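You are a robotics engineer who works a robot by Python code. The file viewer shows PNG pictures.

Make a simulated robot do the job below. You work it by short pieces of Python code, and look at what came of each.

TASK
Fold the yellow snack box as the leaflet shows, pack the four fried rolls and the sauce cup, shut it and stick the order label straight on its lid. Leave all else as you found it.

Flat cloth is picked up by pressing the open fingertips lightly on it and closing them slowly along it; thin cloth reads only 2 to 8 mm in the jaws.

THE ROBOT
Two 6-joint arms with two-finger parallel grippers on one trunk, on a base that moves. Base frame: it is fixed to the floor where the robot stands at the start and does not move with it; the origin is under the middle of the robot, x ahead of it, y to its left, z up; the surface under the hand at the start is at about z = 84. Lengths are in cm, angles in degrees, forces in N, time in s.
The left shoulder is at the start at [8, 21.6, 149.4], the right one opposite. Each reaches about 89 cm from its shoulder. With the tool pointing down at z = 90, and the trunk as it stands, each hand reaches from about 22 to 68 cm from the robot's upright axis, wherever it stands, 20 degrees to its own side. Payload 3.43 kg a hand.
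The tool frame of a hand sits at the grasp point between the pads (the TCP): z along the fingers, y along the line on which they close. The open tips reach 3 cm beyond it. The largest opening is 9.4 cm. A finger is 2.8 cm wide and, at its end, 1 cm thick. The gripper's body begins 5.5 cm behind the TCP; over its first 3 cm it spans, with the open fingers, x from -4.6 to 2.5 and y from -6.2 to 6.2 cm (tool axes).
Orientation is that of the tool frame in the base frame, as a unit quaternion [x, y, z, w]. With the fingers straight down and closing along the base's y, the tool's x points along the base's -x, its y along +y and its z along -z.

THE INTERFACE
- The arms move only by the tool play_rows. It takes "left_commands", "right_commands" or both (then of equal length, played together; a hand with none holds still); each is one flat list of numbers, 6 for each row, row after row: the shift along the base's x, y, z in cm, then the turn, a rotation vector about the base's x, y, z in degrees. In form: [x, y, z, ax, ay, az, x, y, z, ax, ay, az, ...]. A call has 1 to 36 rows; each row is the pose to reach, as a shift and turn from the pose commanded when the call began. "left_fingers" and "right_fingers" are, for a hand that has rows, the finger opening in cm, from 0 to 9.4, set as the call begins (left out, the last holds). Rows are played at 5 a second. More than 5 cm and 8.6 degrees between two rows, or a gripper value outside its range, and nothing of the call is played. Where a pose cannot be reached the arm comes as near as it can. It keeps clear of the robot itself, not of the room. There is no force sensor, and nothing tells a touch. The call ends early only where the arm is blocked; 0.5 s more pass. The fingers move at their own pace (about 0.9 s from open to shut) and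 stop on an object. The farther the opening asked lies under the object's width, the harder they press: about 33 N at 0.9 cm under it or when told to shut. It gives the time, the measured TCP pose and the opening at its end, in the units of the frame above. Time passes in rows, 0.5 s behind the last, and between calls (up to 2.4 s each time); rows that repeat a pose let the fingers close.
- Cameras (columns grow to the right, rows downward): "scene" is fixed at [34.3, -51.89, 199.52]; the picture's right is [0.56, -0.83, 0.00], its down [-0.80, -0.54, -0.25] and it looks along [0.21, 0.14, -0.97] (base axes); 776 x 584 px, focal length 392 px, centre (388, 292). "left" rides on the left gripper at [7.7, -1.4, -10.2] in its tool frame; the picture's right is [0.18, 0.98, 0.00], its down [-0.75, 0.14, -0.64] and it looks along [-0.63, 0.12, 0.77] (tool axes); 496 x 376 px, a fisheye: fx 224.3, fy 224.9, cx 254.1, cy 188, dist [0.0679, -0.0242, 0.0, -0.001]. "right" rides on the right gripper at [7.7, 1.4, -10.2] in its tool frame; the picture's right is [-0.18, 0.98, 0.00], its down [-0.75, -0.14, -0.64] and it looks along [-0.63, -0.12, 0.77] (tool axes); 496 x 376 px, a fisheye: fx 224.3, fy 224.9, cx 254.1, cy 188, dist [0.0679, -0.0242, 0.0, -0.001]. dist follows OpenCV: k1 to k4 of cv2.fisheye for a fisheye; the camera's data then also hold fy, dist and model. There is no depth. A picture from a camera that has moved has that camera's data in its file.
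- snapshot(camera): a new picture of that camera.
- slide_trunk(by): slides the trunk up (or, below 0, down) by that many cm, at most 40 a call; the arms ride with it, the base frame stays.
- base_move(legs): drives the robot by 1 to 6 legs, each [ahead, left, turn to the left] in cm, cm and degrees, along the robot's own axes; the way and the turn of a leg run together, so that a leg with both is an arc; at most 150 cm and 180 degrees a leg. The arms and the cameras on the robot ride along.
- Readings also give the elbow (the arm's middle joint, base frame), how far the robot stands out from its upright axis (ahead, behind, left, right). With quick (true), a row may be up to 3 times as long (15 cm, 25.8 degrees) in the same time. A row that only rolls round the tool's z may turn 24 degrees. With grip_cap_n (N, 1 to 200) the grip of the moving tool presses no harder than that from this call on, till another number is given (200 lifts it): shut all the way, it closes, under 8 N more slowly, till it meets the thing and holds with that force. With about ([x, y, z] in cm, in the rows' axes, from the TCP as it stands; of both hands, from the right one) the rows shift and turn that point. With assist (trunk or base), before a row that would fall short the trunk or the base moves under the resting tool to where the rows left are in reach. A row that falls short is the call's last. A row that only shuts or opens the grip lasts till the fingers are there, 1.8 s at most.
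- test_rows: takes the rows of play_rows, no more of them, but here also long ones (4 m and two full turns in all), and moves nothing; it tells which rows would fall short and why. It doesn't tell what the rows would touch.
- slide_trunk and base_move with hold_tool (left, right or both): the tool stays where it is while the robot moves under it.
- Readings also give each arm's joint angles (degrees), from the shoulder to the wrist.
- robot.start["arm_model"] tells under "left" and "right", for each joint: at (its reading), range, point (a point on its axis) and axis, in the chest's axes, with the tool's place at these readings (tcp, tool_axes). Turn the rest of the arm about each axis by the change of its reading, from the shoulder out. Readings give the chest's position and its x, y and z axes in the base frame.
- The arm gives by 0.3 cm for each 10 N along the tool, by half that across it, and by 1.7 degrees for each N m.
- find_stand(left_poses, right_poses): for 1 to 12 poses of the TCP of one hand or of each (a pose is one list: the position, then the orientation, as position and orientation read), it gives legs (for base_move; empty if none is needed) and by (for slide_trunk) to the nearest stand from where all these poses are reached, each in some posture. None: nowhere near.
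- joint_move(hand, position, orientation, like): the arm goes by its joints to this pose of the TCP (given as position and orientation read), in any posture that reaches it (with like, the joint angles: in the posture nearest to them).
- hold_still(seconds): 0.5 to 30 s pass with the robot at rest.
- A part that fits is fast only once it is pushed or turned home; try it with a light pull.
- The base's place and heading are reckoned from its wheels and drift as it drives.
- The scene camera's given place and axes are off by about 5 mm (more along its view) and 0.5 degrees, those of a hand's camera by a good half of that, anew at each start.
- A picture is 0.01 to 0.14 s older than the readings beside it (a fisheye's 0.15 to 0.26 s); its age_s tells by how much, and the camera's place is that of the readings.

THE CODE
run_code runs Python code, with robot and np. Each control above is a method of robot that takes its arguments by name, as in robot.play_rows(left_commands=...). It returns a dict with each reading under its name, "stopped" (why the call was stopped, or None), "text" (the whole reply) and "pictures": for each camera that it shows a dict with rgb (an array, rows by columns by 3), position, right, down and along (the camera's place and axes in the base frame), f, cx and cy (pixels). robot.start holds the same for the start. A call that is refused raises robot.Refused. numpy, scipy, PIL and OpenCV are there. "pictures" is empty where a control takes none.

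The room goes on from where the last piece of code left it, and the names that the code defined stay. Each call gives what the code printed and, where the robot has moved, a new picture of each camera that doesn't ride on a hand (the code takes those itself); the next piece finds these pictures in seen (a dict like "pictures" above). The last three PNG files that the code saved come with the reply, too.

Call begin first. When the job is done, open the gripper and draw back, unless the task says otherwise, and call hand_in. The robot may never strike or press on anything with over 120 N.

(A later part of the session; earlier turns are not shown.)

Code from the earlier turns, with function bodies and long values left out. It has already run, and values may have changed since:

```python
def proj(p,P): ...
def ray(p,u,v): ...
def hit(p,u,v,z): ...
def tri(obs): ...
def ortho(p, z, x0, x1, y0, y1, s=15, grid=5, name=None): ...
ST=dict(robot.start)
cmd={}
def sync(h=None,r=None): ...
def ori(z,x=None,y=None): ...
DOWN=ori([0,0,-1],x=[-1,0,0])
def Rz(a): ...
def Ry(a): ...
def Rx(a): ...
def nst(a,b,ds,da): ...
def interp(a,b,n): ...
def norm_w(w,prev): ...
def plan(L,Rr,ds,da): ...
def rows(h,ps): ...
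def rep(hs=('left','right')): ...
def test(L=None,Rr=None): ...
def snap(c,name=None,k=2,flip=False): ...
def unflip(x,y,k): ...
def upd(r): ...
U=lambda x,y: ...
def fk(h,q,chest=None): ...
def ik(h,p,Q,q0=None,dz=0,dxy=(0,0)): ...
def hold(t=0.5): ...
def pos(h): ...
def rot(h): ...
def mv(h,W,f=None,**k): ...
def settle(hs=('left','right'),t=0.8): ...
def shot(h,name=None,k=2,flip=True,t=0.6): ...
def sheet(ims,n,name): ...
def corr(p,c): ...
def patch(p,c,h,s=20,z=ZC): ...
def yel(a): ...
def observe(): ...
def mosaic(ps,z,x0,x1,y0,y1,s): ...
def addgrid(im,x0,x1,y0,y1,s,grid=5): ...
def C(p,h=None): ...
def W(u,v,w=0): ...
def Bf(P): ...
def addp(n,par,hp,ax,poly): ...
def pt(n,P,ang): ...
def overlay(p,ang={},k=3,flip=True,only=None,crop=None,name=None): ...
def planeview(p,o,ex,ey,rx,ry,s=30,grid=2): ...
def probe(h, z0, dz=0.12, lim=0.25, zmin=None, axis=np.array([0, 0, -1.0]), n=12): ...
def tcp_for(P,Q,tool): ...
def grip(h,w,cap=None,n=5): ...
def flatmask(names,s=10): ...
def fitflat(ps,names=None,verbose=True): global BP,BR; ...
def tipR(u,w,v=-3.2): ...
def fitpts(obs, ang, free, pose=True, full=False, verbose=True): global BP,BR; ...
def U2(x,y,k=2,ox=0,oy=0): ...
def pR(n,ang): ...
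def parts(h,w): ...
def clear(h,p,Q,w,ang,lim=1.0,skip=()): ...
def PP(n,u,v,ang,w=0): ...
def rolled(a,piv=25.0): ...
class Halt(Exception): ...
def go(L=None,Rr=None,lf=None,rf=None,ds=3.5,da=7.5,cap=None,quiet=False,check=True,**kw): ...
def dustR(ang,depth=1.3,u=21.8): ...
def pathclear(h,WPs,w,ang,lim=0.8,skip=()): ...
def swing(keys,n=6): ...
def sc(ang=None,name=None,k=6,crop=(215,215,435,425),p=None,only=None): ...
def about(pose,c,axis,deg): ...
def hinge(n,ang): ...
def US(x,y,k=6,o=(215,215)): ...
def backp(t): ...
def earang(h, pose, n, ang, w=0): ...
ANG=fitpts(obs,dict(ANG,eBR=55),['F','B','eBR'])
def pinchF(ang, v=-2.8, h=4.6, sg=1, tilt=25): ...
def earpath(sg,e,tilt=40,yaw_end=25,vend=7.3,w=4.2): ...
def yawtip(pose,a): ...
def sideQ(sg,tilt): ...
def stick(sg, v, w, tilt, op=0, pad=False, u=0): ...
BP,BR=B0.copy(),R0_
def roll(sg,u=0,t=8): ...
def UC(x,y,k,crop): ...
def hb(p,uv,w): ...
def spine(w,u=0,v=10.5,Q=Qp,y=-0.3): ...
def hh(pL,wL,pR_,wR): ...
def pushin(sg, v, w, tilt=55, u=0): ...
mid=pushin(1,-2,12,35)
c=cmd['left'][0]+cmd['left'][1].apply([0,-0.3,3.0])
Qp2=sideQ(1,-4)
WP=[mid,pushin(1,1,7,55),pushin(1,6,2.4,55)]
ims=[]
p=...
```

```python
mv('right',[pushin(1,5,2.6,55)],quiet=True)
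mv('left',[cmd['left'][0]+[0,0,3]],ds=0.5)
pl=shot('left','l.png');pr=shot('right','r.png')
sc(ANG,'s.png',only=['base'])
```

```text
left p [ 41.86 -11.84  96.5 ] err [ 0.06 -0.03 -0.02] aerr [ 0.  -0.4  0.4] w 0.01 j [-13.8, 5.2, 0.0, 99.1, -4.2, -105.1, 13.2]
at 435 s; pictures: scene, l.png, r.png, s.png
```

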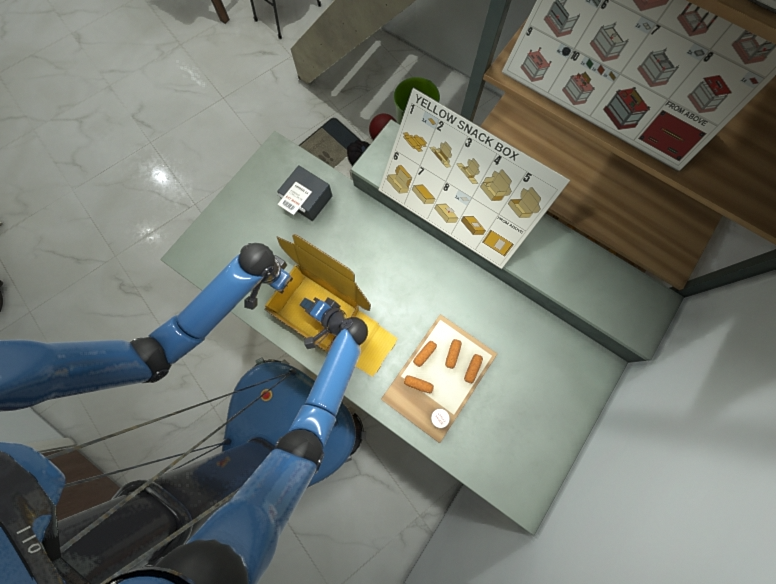

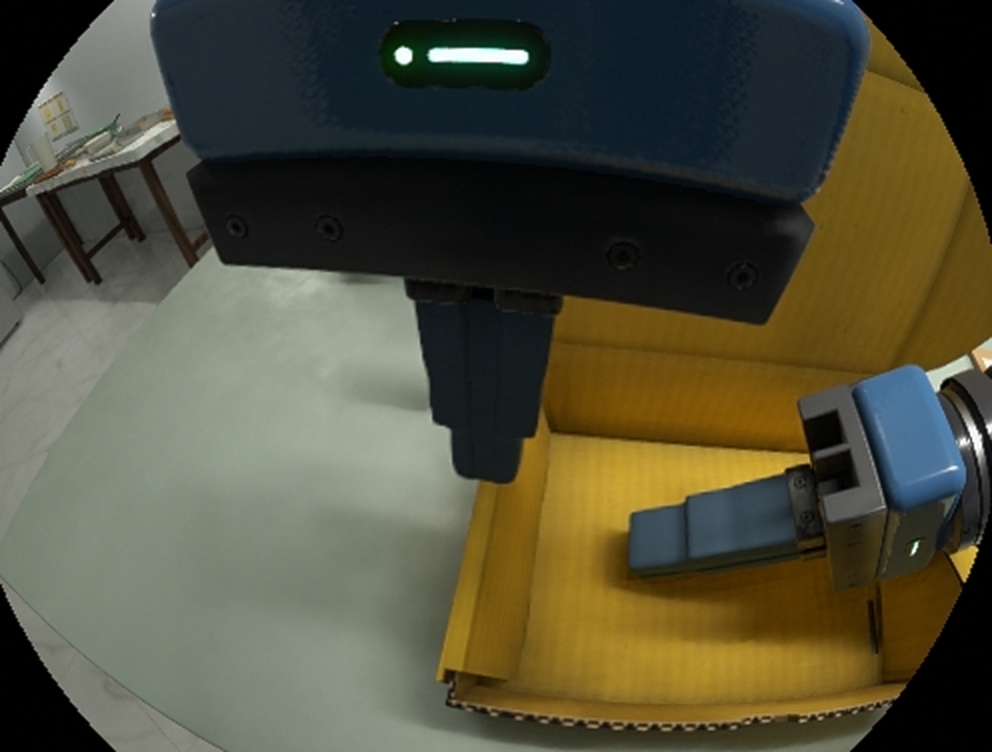

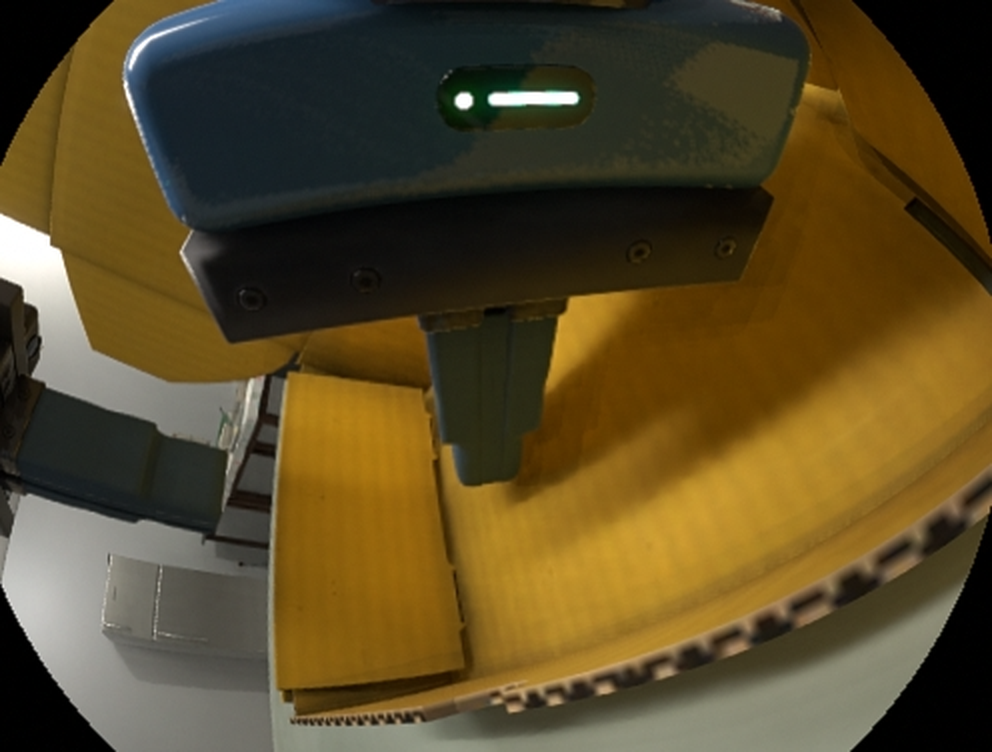

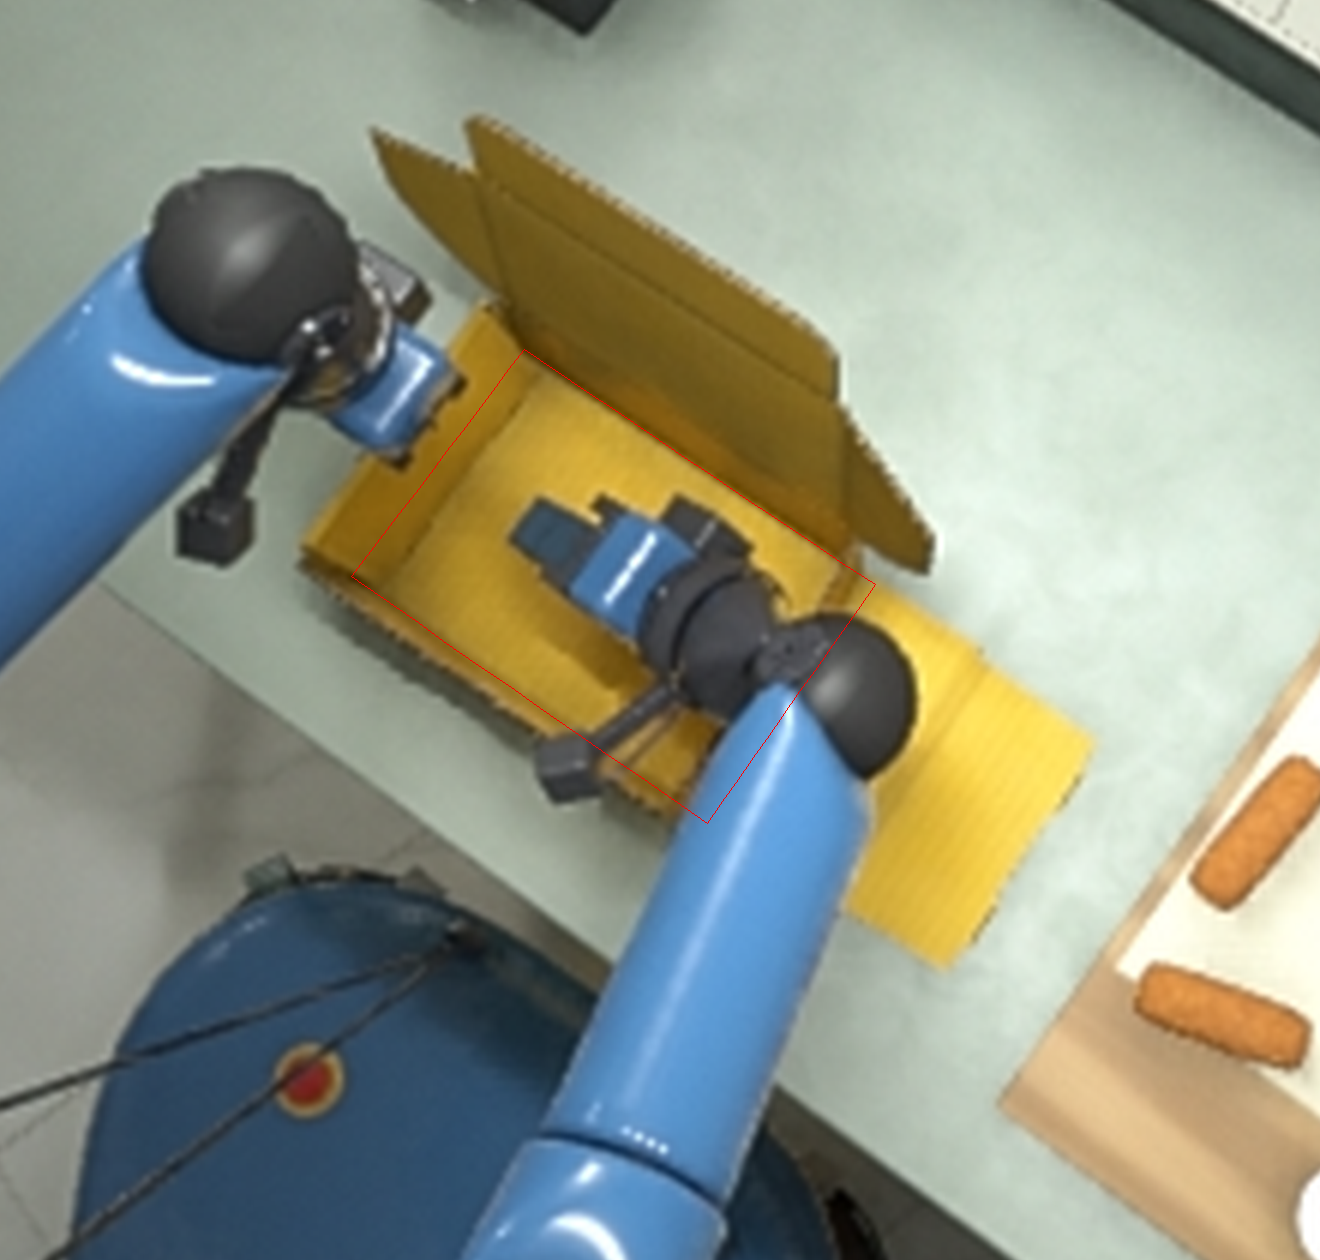

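```python
a=overlay(C(pl),ANG,k=6,only=[],crop=(200,10,310,200))
b=overlay(C(pr),ANG,k=6,only=[],crop=(250,10,370,200))
a.save('a.png');b.save('b.png')
```

```text
at 435 s; pictures: a.png, b.png
```

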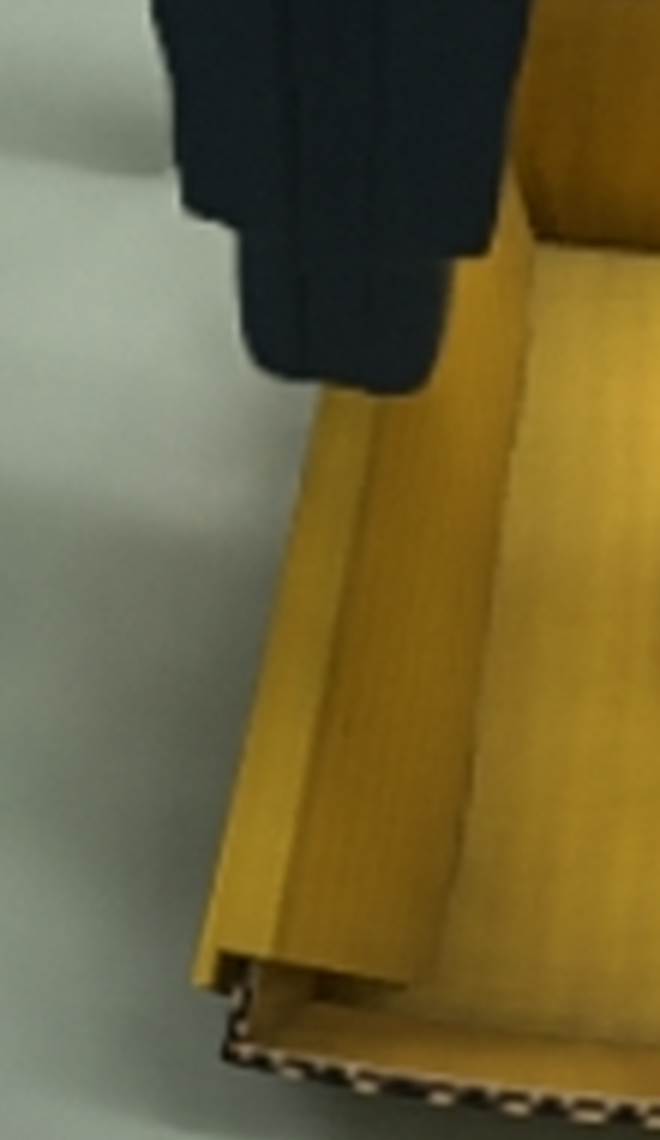

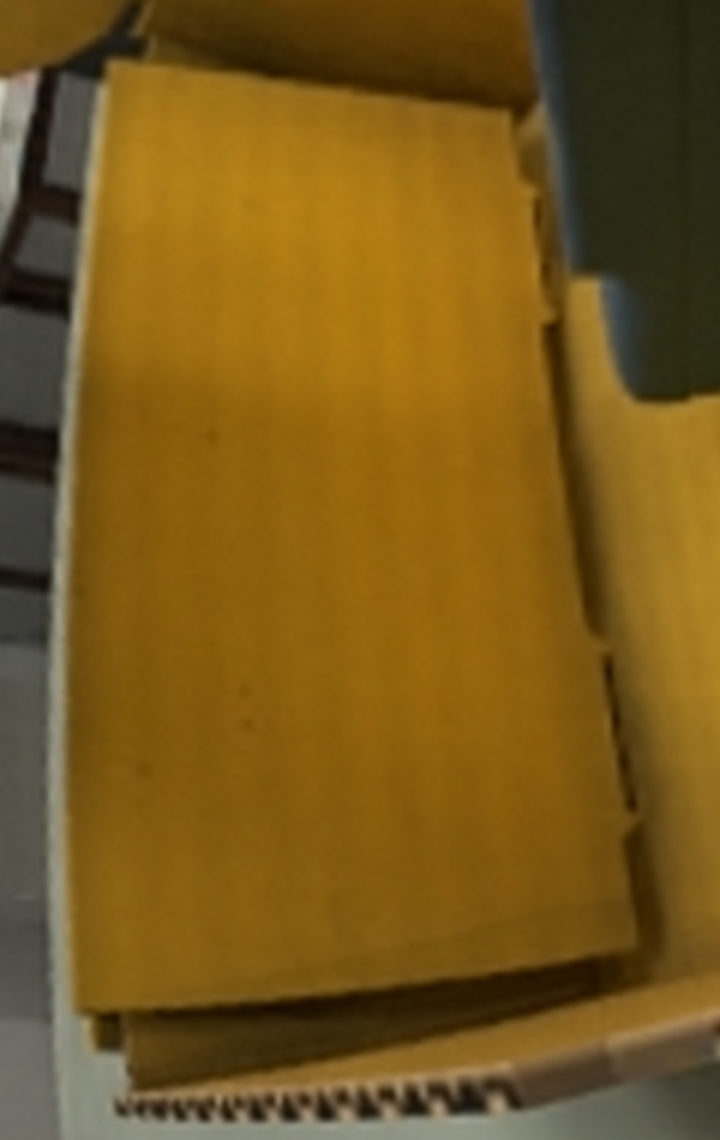

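```python
cl=(200,10,310,200);cr=(250,10,370,200);L_=C(pl);R_=C(pr)
ps=C(seen['scene'],'scene')
obs=[(L_,'oL',(-7.25,17.85),UC(205,990,6,cl)),(L_,'iL',(-6.85,18.55),UC(272,957,6,cl)),(L_,'iL',(-6.6,25.05),UC(405,985,6,cl)),(L_,'iL',(6.6,25.05),UC(530,240,6,cl)),
(L_,'F',(-13.95,10.55),UC(232,1055,6,cl)),(R_,'iL',(6.85,18.55),UC(110,62,6,cr)),(R_,'iL',(6.6,25.05),UC(507,110,6,cr)),(R_,'iL',(-6.6,25.05),UC(637,948,6,cr)),(R_,'iL',(-6.85,18.55),UC(78,1012,6,cr)),
(R_,'oL',(-7.25,17.85),UC(92,1050,6,cr)),(R_,'F',(-13.95,10.55),UC(120,1103,6,cr)),(ps,'iR',(6.6,-25.05),US(1097,742)),(ps,'iR',(-6.6,-25.05),US(945,968)),
(L_,'base',(-5.1,-10.24),U2(876,655)),(L_,'base',(-2.5,-10.24),U2(872,600))]
A2=fitpts(obs,ANG,['oL','sL','iL','F'])
print(Bf(pt('iL',[0,25.3,0],A2)),Bf(pt('iL',[0,18.55,0],A2)))
overlay(L_,A2,k=3,name='a.png');overlay(R_,A2,k=3,name='b.png')
```

```text
fit {'oL': np.float64(89.5), 'sL': np.float64(73.0), 'iL': np.float64(94.1), 'F': np.float64(83.2)} [ 41.78 -22.09  84.11] [ 0.42  0.   -0.  ] res [0.2 1.2 3.6 2.2 1.2 0.9 1.3 2.2 1.5 1.9 1.4 0.3 0.8 1.5 4.3]
[3.45584615e-15 8.77710125e+00 5.43839754e-01] [4.61844440e-16 1.03426515e+01 7.10977856e+00]
at 435 s; pictures: a.png, b.png
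```

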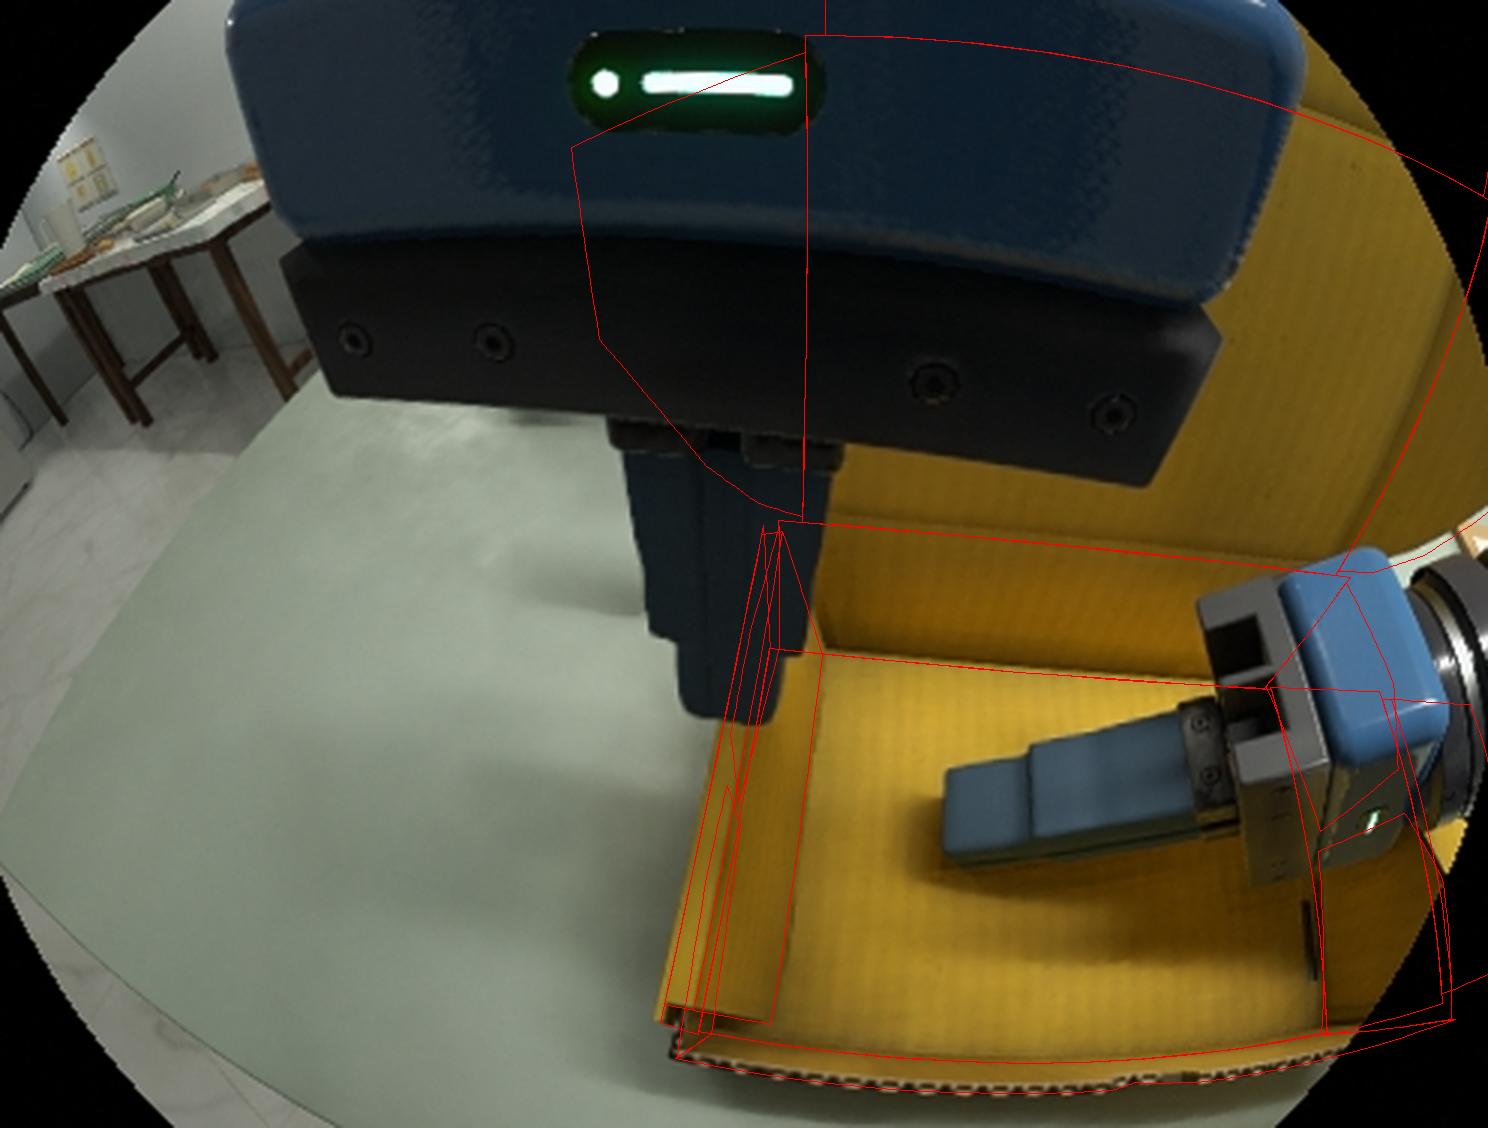

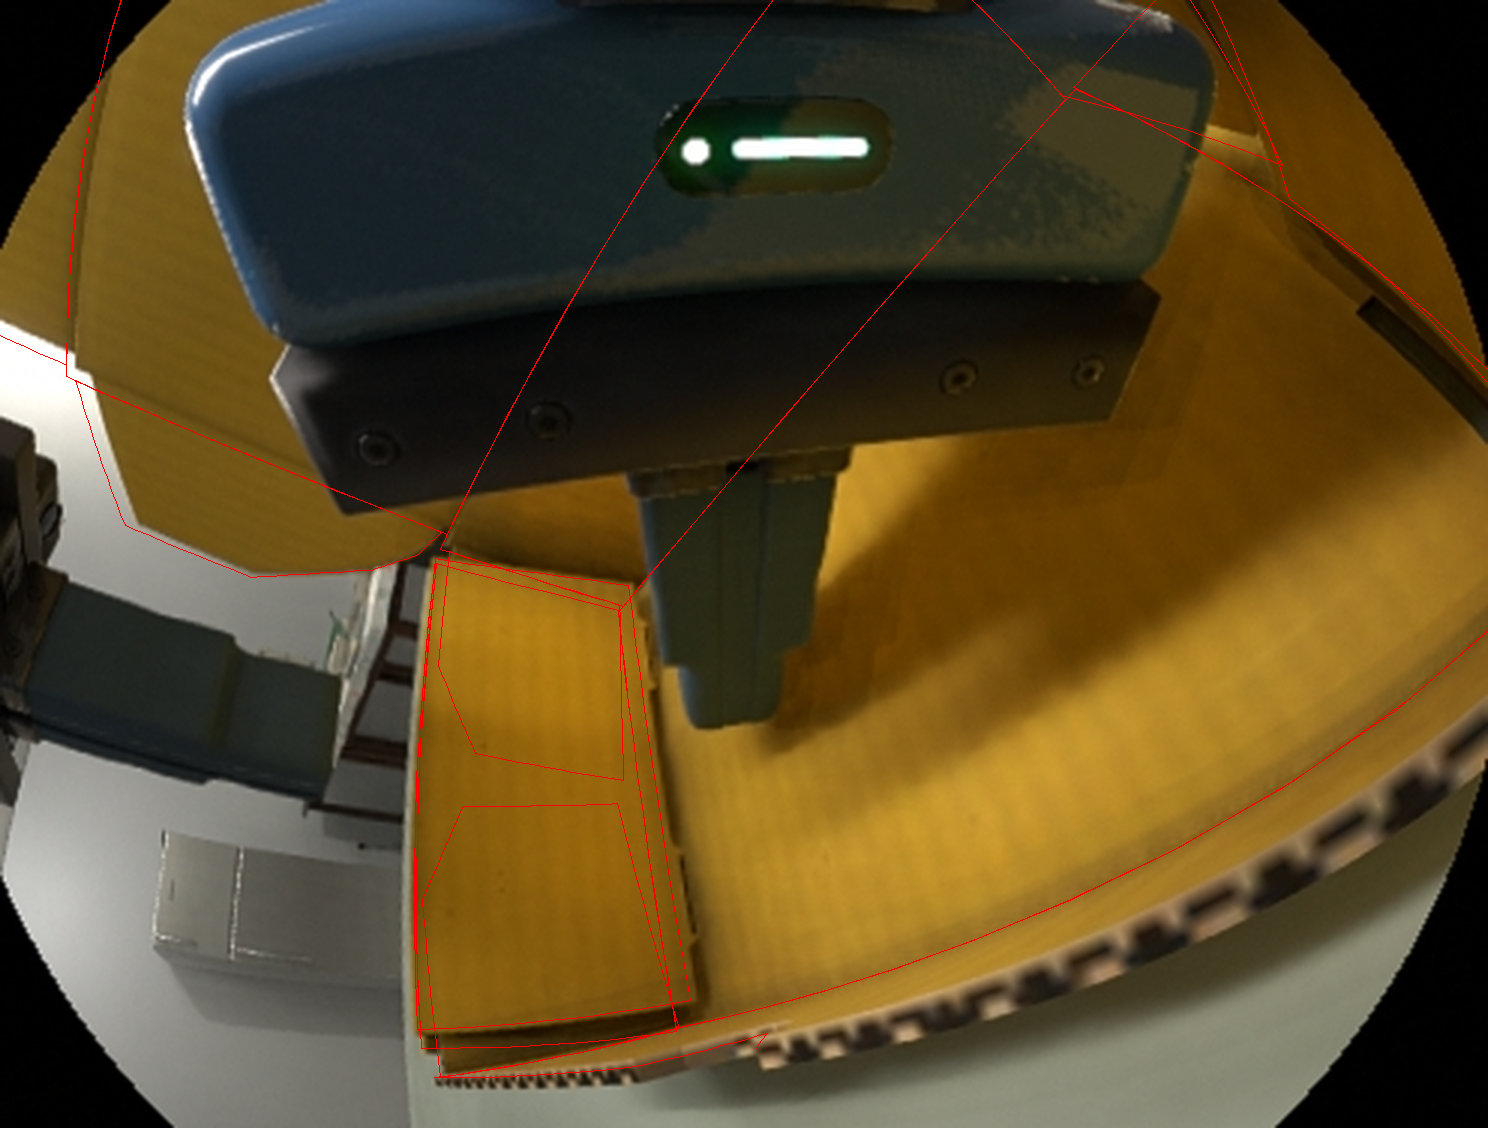

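```python
ANG=A2
print('last pressed view:');Ap=fitpts([(C(p),'iL',(-6.6,25.05),UC(417,510,5,(210,10,330,150)))],ANG,['sL','iL'],pose=False);print(Bf(pt('iL',[0,25.05,0],Ap)))
mv('right',[pushin(1,3.0,2.8,55)],quiet=True)
Q0=sideQ(1,0)
def strad(sg,vc,w,u=0,tilt=0):
    Q=sideQ(sg,tilt);return (tcp_for(W(u,sg*vc,w),Q,[0,0,3.0]),Q)
mv('left',[strad(1,10.0,9.5)],f=4.4)
print(hh(strad(1,10.0,1.0),4.4,cmd['right'],0),clear('left',*strad(1,10.0,1.0),4.4,ANG))
mv('left',[strad(1,10.0,1.0)],ds=2)
ims=[];PS=[]
for vc,w in ((10.3,3.0),(10.55,2.0),(10.65,1.4),(10.65,0)):
    mv('left',[strad(1,vc,1.0)]*4,f=w,quiet=True)
    p=shot('right',t=0.5);PS.append(p)
    print(vc,w,ST['left_grip_width'],np.round(Bf(pos('left')),2))
    ims.append(overlay(C(p),ANG,k=6,only=[],crop=(250,20,350,150)))
sheet(ims,2,'a.png')
pl=shot('left','l.png',k=3)
```

```text
last pressed view:
fit {'sL': np.float64(104.5), 'iL': np.float64(71.5)} [ 41.78 -22.09  84.11] [ 0.42  0.   -0.  ] res [0.2]
[1.25483748e-16 9.82432538e+00 2.49717055e-01]
left p [ 41.74 -12.02  96.65] err [0.04 0.07 0.04] aerr [ 0.1 -0.3  0. ] w 4.42 j [-12.0, 4.7, 0.0, 100.0, 0.0, -104.5, 12.5]
(np.float64(3.4), 'fin-/tip+') ['tip-/base 0.9', 'tip-/iL 1.0']
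left p [ 41.8  -12.11  88.21] err [ 0.1  -0.02  0.1 ] aerr [ 0.1 -0.2  0. ] w 4.42 j [-12.1, 4.7, 0.0, 84.7, 0.0, -89.1, 12.6]
10.3 3.0 3.01 [1.000e-02 1.038e+01 3.950e+00]
10.55 2.0 2.06 [-0.02 10.5   3.93]
10.65 1.4 1.42 [-0.07 10.65  4.  ]
10.65 0 1.23 [-0.06 10.65  4.  ]
at 445 s; pictures: scene, a.png, l.png
```

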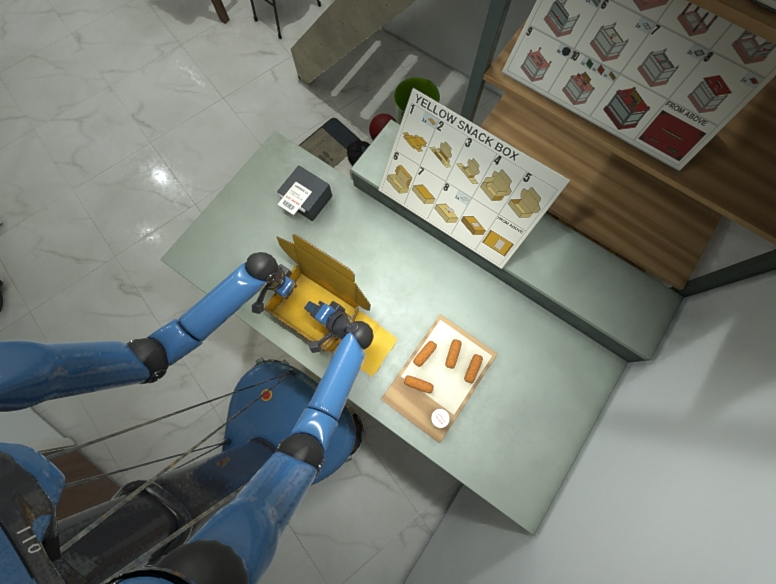

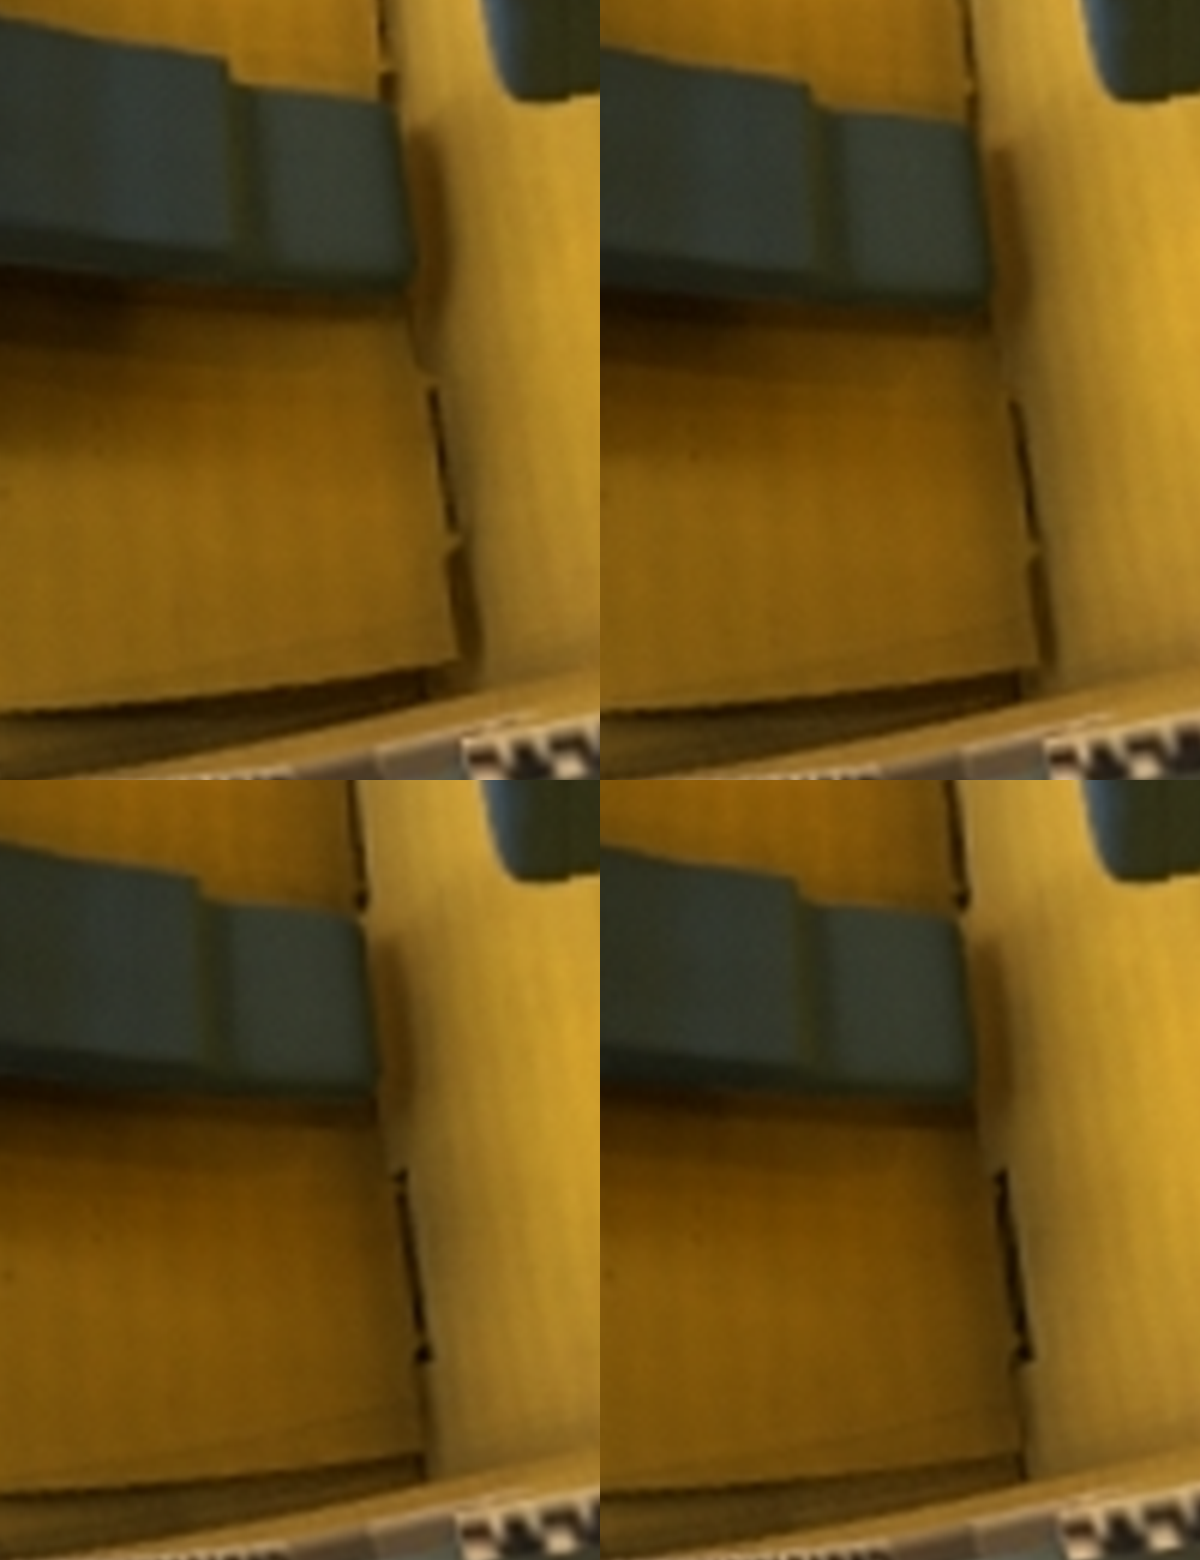

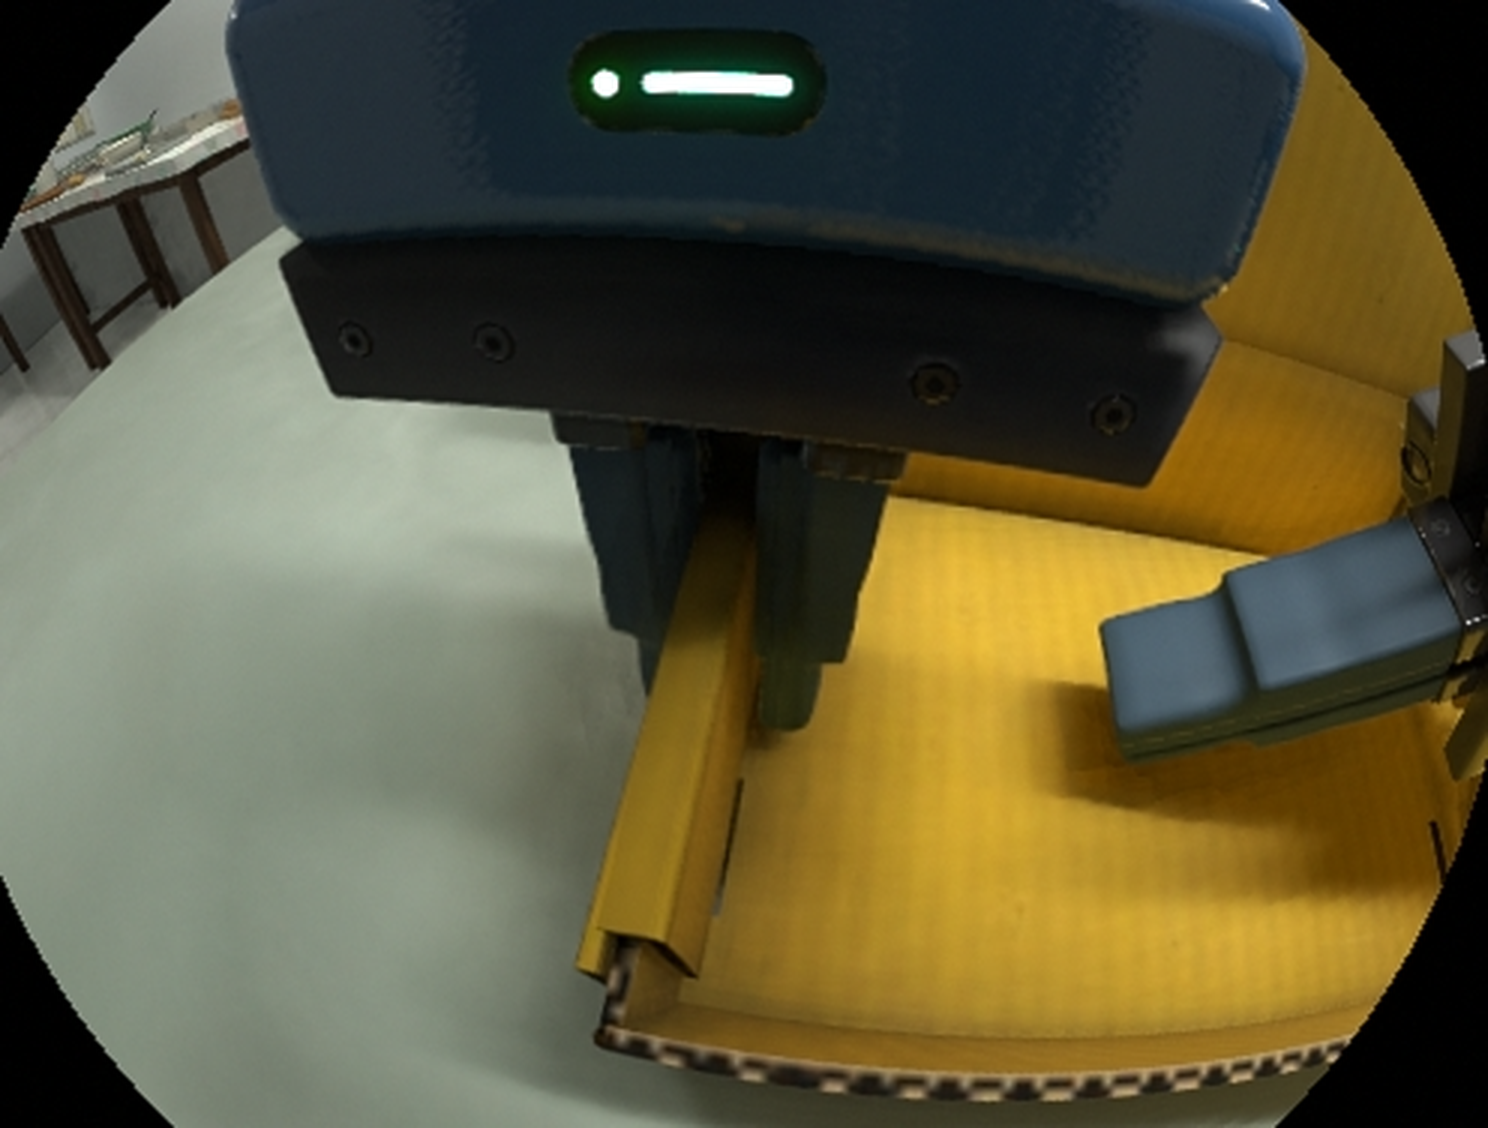

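```python
ims=[]
for vc,w in ((10.65,1.7),(10.5,2.4),(10.2,3.6)):
    mv('left',[strad(1,vc,1.0)]*4,f=w,quiet=True)
    p=shot('right',t=0.5);PS.append(p)
    print(vc,w,ST['left_grip_width'],np.round(Bf(pos('left')),2))
    ims.append(overlay(C(p),ANG,k=6,only=[],crop=(250,20,350,150)))
sheet(ims,3,'a.png')
pl=shot('left','l.png',k=3)
```

```text
10.65 1.7 1.67 [-0.04 10.64  3.97]
10.5 2.4 2.42 [-0.02 10.49  4.16]
10.2 3.6 3.61 [ 0.2  10.23  3.95]
at 450 s; pictures: scene, a.png, l.png
```

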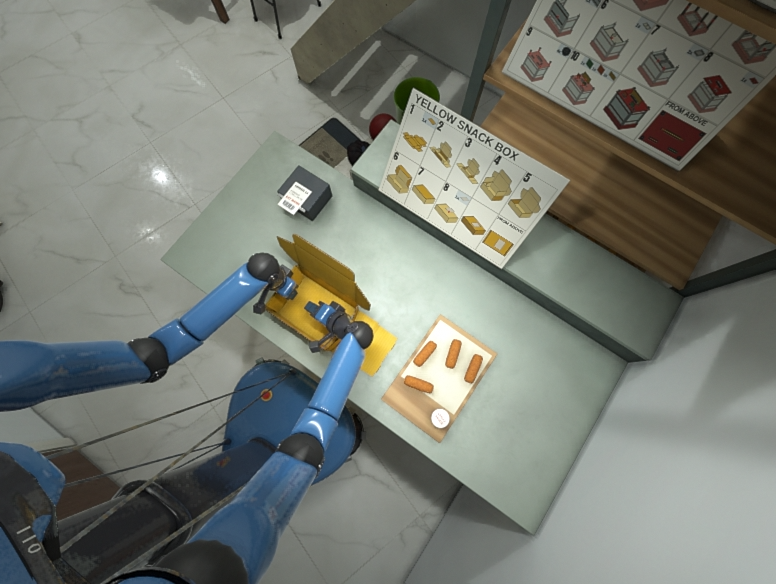

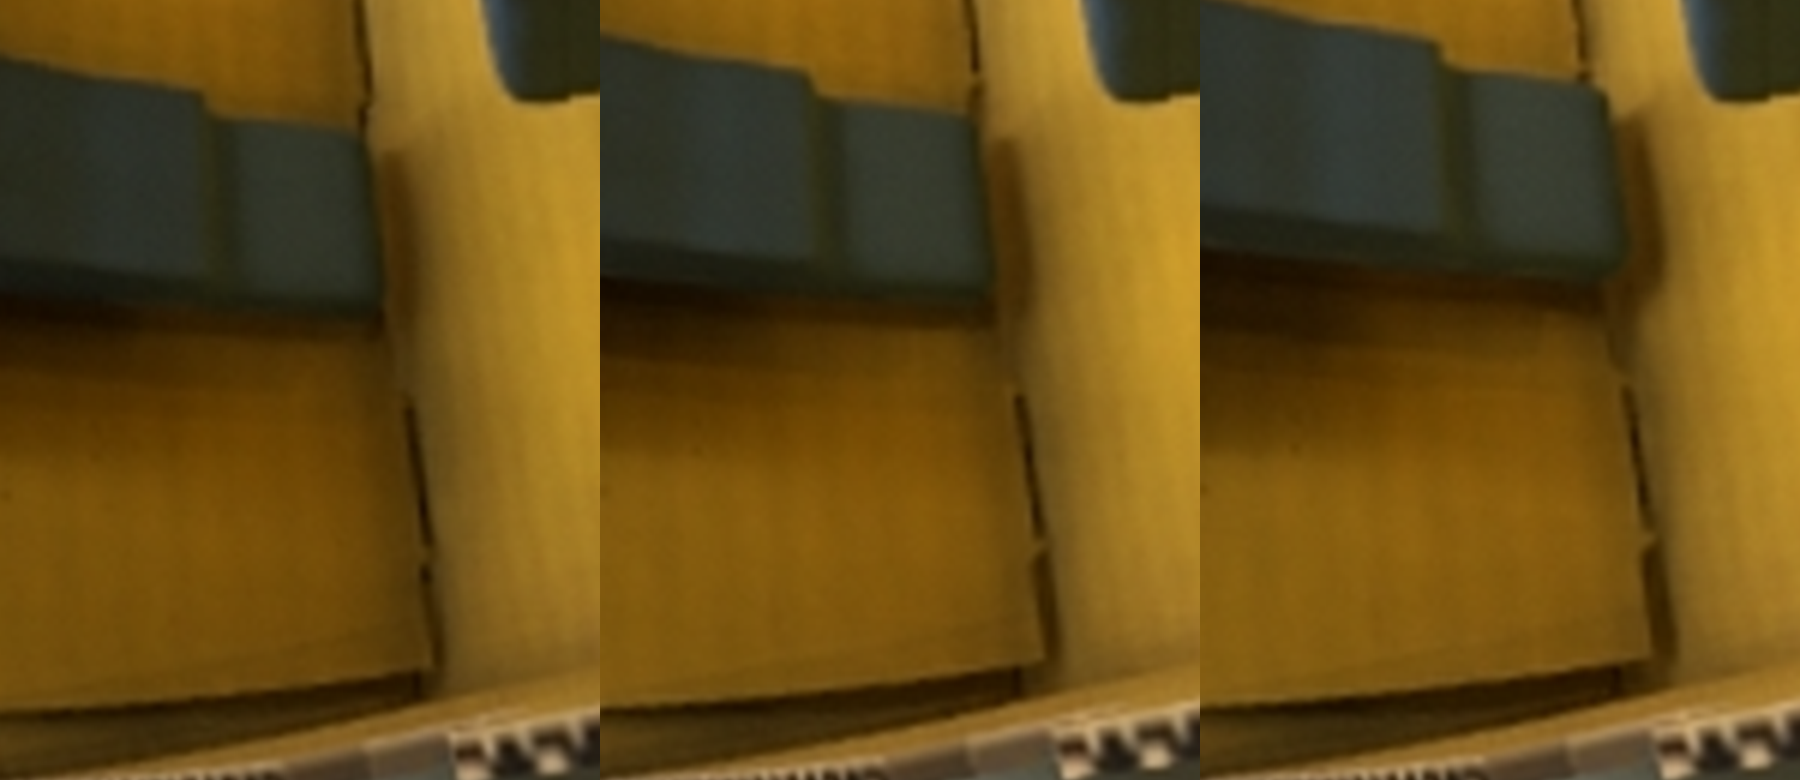

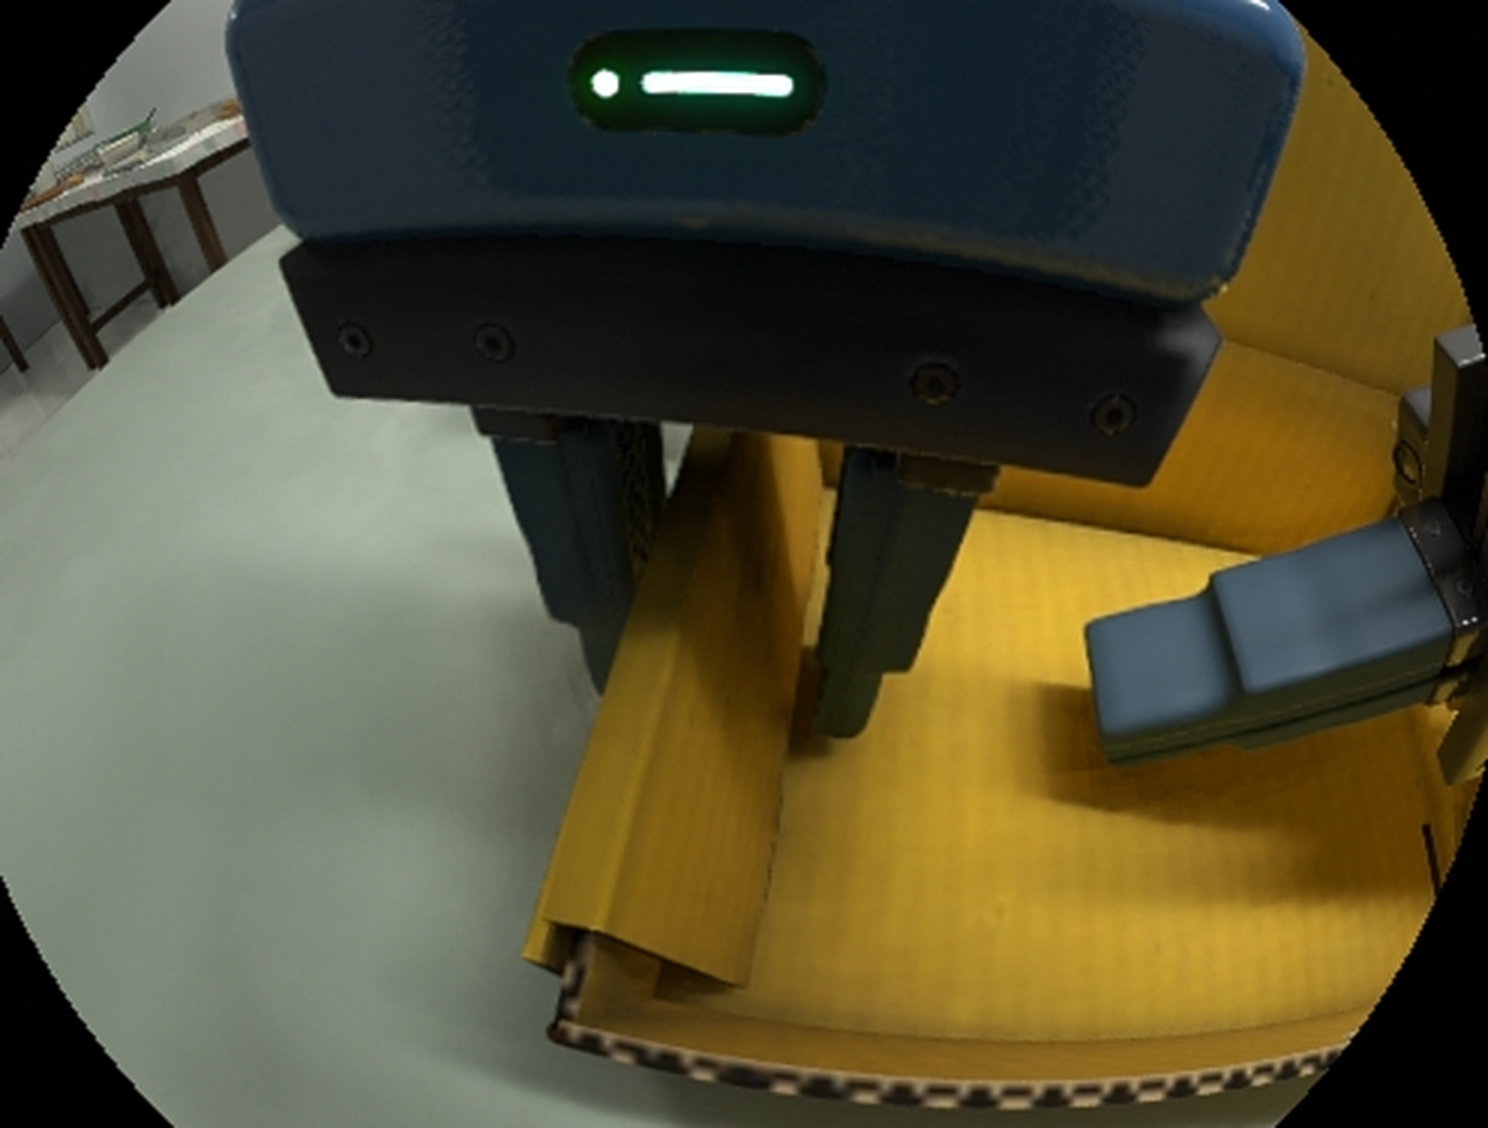

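```python
def strad2(sg,vc,w,u,fw):
    Q=BR*Ry(-fw)*DOWN;return (tcp_for(W(u,sg*vc,w),Q,[0,0,3.0]),Q)
def press2(sg,w,u=2.0,tilt=35,v=10.35,fw=0):
    z=BR.apply([np.sin(np.radians(fw)),sg*np.sin(np.radians(tilt)),-np.cos(np.radians(tilt))]);z/=np.linalg.norm(z)
    Q=ori(z,x=BR.apply([0,-sg,0]));return (tcp_for(W(u,sg*v,w),Q,[0.5,0,3.0]),Q)
A3=dict(ANG,sL=85,iL=95)
for u,fw,tilt,ur in ((-1.5,30,35,2),(-1.8,30,40,2),(-1.5,35,35,2),(-2,30,30,2.2)):
    Lp=strad2(1,10.65,2.0,u,fw);Rp=press2(1,7.0,ur,tilt)
    print(u,fw,tilt,hh(Lp,1.4,Rp,0),clear('left',*Lp,1.4,A3),clear('right',*Rp,0,A3))
Lp=strad2(1,10.2,2.0,-1.8,30)
WPr=[pushin(1,0,9,45),(press2(1,12,1.0,35,3)),press2(1,10,2,35,8),press2(1,8.5,2,35,10.35)]
pathclear('right',WPr,0,ANG)
print([hh(Lp,3.6,p,0)[0] for p in plan(None,WPr,3,10)['right']])
test([Lp],None);test(None,WPr)
```

```text
-1.5 30 35 (np.float64(1.2), 'lump/body') ['tip+/eFL 0.5', 'fin+/eFL 0.5', 'tip-/eFL 0.6', 'fin-/eFL 0.6', 'tip+/eBL 0.8', 'tip+/oL 0.3', 'fin+/oL 0.2', 'tip-/oL 0.9', 'fin-/oL 0.9', 'fin+/sL 0.2', 'fin-/sL 0.3', 'tip+/iL 1.0', 'fin+/iL 0.9', 'tip-/iL 0.2', 'fin-/iL 0.2'] ['tip+/eBL 1.0', 'tip-/eBL 0.6', 'tip+/oL 0.4', 'tip-/oL 0.4', 'tip+/sL -0.1', 'tip-/sL -0.1', 'tip+/iL -0.1', 'tip-/iL -0.1']
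-1.8 30 40 (np.float64(1.9), 'lump/body') ['tip+/eFL 0.5', 'fin+/eFL 0.5', 'tip-/eFL 0.6', 'fin-/eFL 0.6', 'tip+/oL 0.3', 'fin+/oL 0.2', 'tip-/oL 0.9', 'fin-/oL 0.9', 'fin+/sL 0.2', 'fin-/sL 0.3', 'tip+/iL 1.0', 'fin+/iL 0.9', 'tip-/iL 0.2', 'fin-/iL 0.2'] ['body/lid 1.0', 'tip+/eBL 1.0', 'tip-/eBL 0.6', 'tip+/oL 0.4', 'tip-/oL 0.4', 'tip+/sL -0.1', 'tip-/sL -0.1', 'tip+/iL -0.1', 'tip-/iL -0.1']
-1.5 35 35 (np.float64(2.1), 'lump/body') ['body/F 0.6', 'tip+/eFL 0.5', 'fin+/eFL 0.5', 'tip-/eFL 0.6', 'fin-/eFL 0.6', 'body/eFL 0.7', 'tip+/eBL 0.9', 'tip+/oL 0.3', 'fin+/oL 0.2', 'tip-/oL 0.9', 'fin-/oL 0.9', 'body/oL 0.9', 'fin+/sL 0.2', 'fin-/sL 0.3', 'tip+/iL 1.0', 'fin+/iL 0.9', 'tip-/iL 0.2', 'fin-/iL 0.2'] ['tip+/eBL 1.0', 'tip-/eBL 0.6', 'tip+/oL 0.4', 'tip-/oL 0.4', 'tip+/sL -0.1', 'tip-/sL -0.1', 'tip+/iL -0.1', 'tip-/iL -0.1']
-2 30 30 (np.float64(1.5), 'lump/body') ['tip+/eFL 0.5', 'fin+/eFL 0.5', 'tip-/eFL 0.6', 'fin-/eFL 0.6', 'tip+/oL 0.3', 'fin+/oL 0.2', 'tip-/oL 0.9', 'fin-/oL 0.9', 'fin+/sL 0.2', 'fin-/sL 0.3', 'tip+/iL 1.0', 'fin+/iL 0.9', 'tip-/iL 0.2', 'fin-/iL 0.2'] ['body/lid 0.9', 'tip+/eBL 0.9', 'tip-/eBL 0.5', 'tip+/oL 0.3', 'tip-/oL 0.3', 'tip+/sL -0.1', 'tip-/sL -0.1', 'tip+/iL -0.1', 'tip-/iL -0.1']
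right clear: {'body/eFR': (-0.5, '1/40'), 'body/eBR': (-0.2, '1/40')}
[np.float64(4.8), np.float64(5.9), np.float64(5.8), np.float64(5.5), np.float64(5.2), np.float64(5.0), np.float64(4.8), np.float64(4.6), np.float64(4.5), np.float64(4.4), np.float64(4.4), np.float64(4.4), np.float64(4.5), np.float64(2.9), np.float64(3.0), np.float64(2.0)]
every row is in reach
right hand would fall short: row 3, 4 (row 3: the arm would meet the other arm; short by 1.0 cm and 0.0 degrees; the last pose is in reach with the trunk moved by -25.0 cm; with assist the robot looks for a place from which the rows are in reach)
at 450 s; pictures: scene
```

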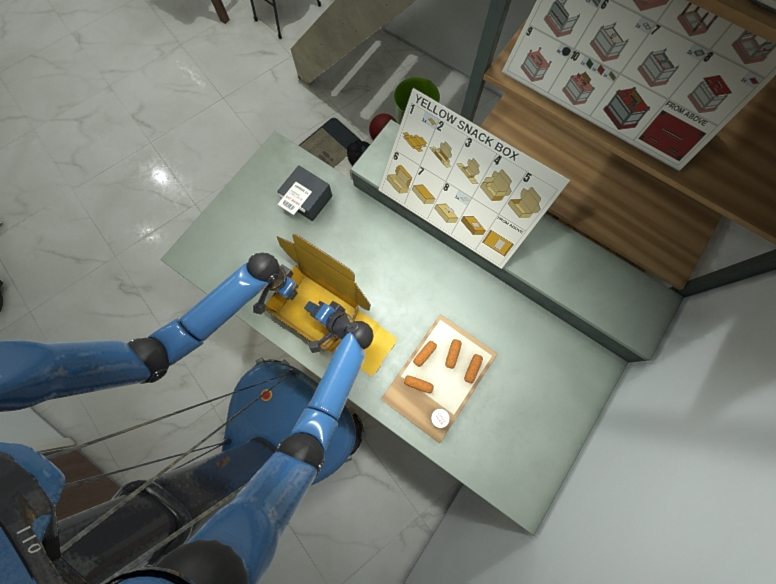

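```python
mv('right',[pushin(1,2,9,45)],quiet=True)
mv('left',[strad2(1,10.2,2.6,-1.0,15),strad2(1,10.2,2.2,-1.8,33)])
for vc,w in ((10.5,2.2),(10.62,1.45)):
    mv('left',[strad2(1,vc,2.2,-1.8,33)]*4,f=w,quiet=True)
rep()
mv('right',[press2(1,12,1.0,35,3),press2(1,10,2,38,8),press2(1,8.3,2,38,10.35)])
pl=shot('left','l.png',k=3);pr=shot('right','r.png')
```

```text
left p [ 38.32 -11.79  88.89] err [0.05 0.12 0.06] aerr [-0.3  0.1  0.1] w 3.61 j [-18.8, -16.8, 0.0, 101.6, -12.5, -54.1, 23.9]
left p [ 38.36 -11.41  88.87] err [0.1  0.08 0.04] aerr [-0.1 -0.1  0.2] w 1.41 j [-18.3, -17.2, 0.0, 101.7, -12.7, -53.4, 23.5]
right p [ 41.7  -22.87  94.6 ] err [-0.08  0.08  0.11] aerr [-0.1 -0.  -0.3] w 0.0 j [-14.6, 5.3, 0.0, 84.9, 44.0, -79.9, 10.5]
right p [ 43.73 -13.21  95.05] err [ 0.02 -0.03 -0.03] aerr [-0.  -0.1 -0. ] w 0.0 j [-28.4, 15.4, 0.0, 75.4, 34.4, -73.8, -66.9]
at 459 s; pictures: scene, l.png, r.png
```

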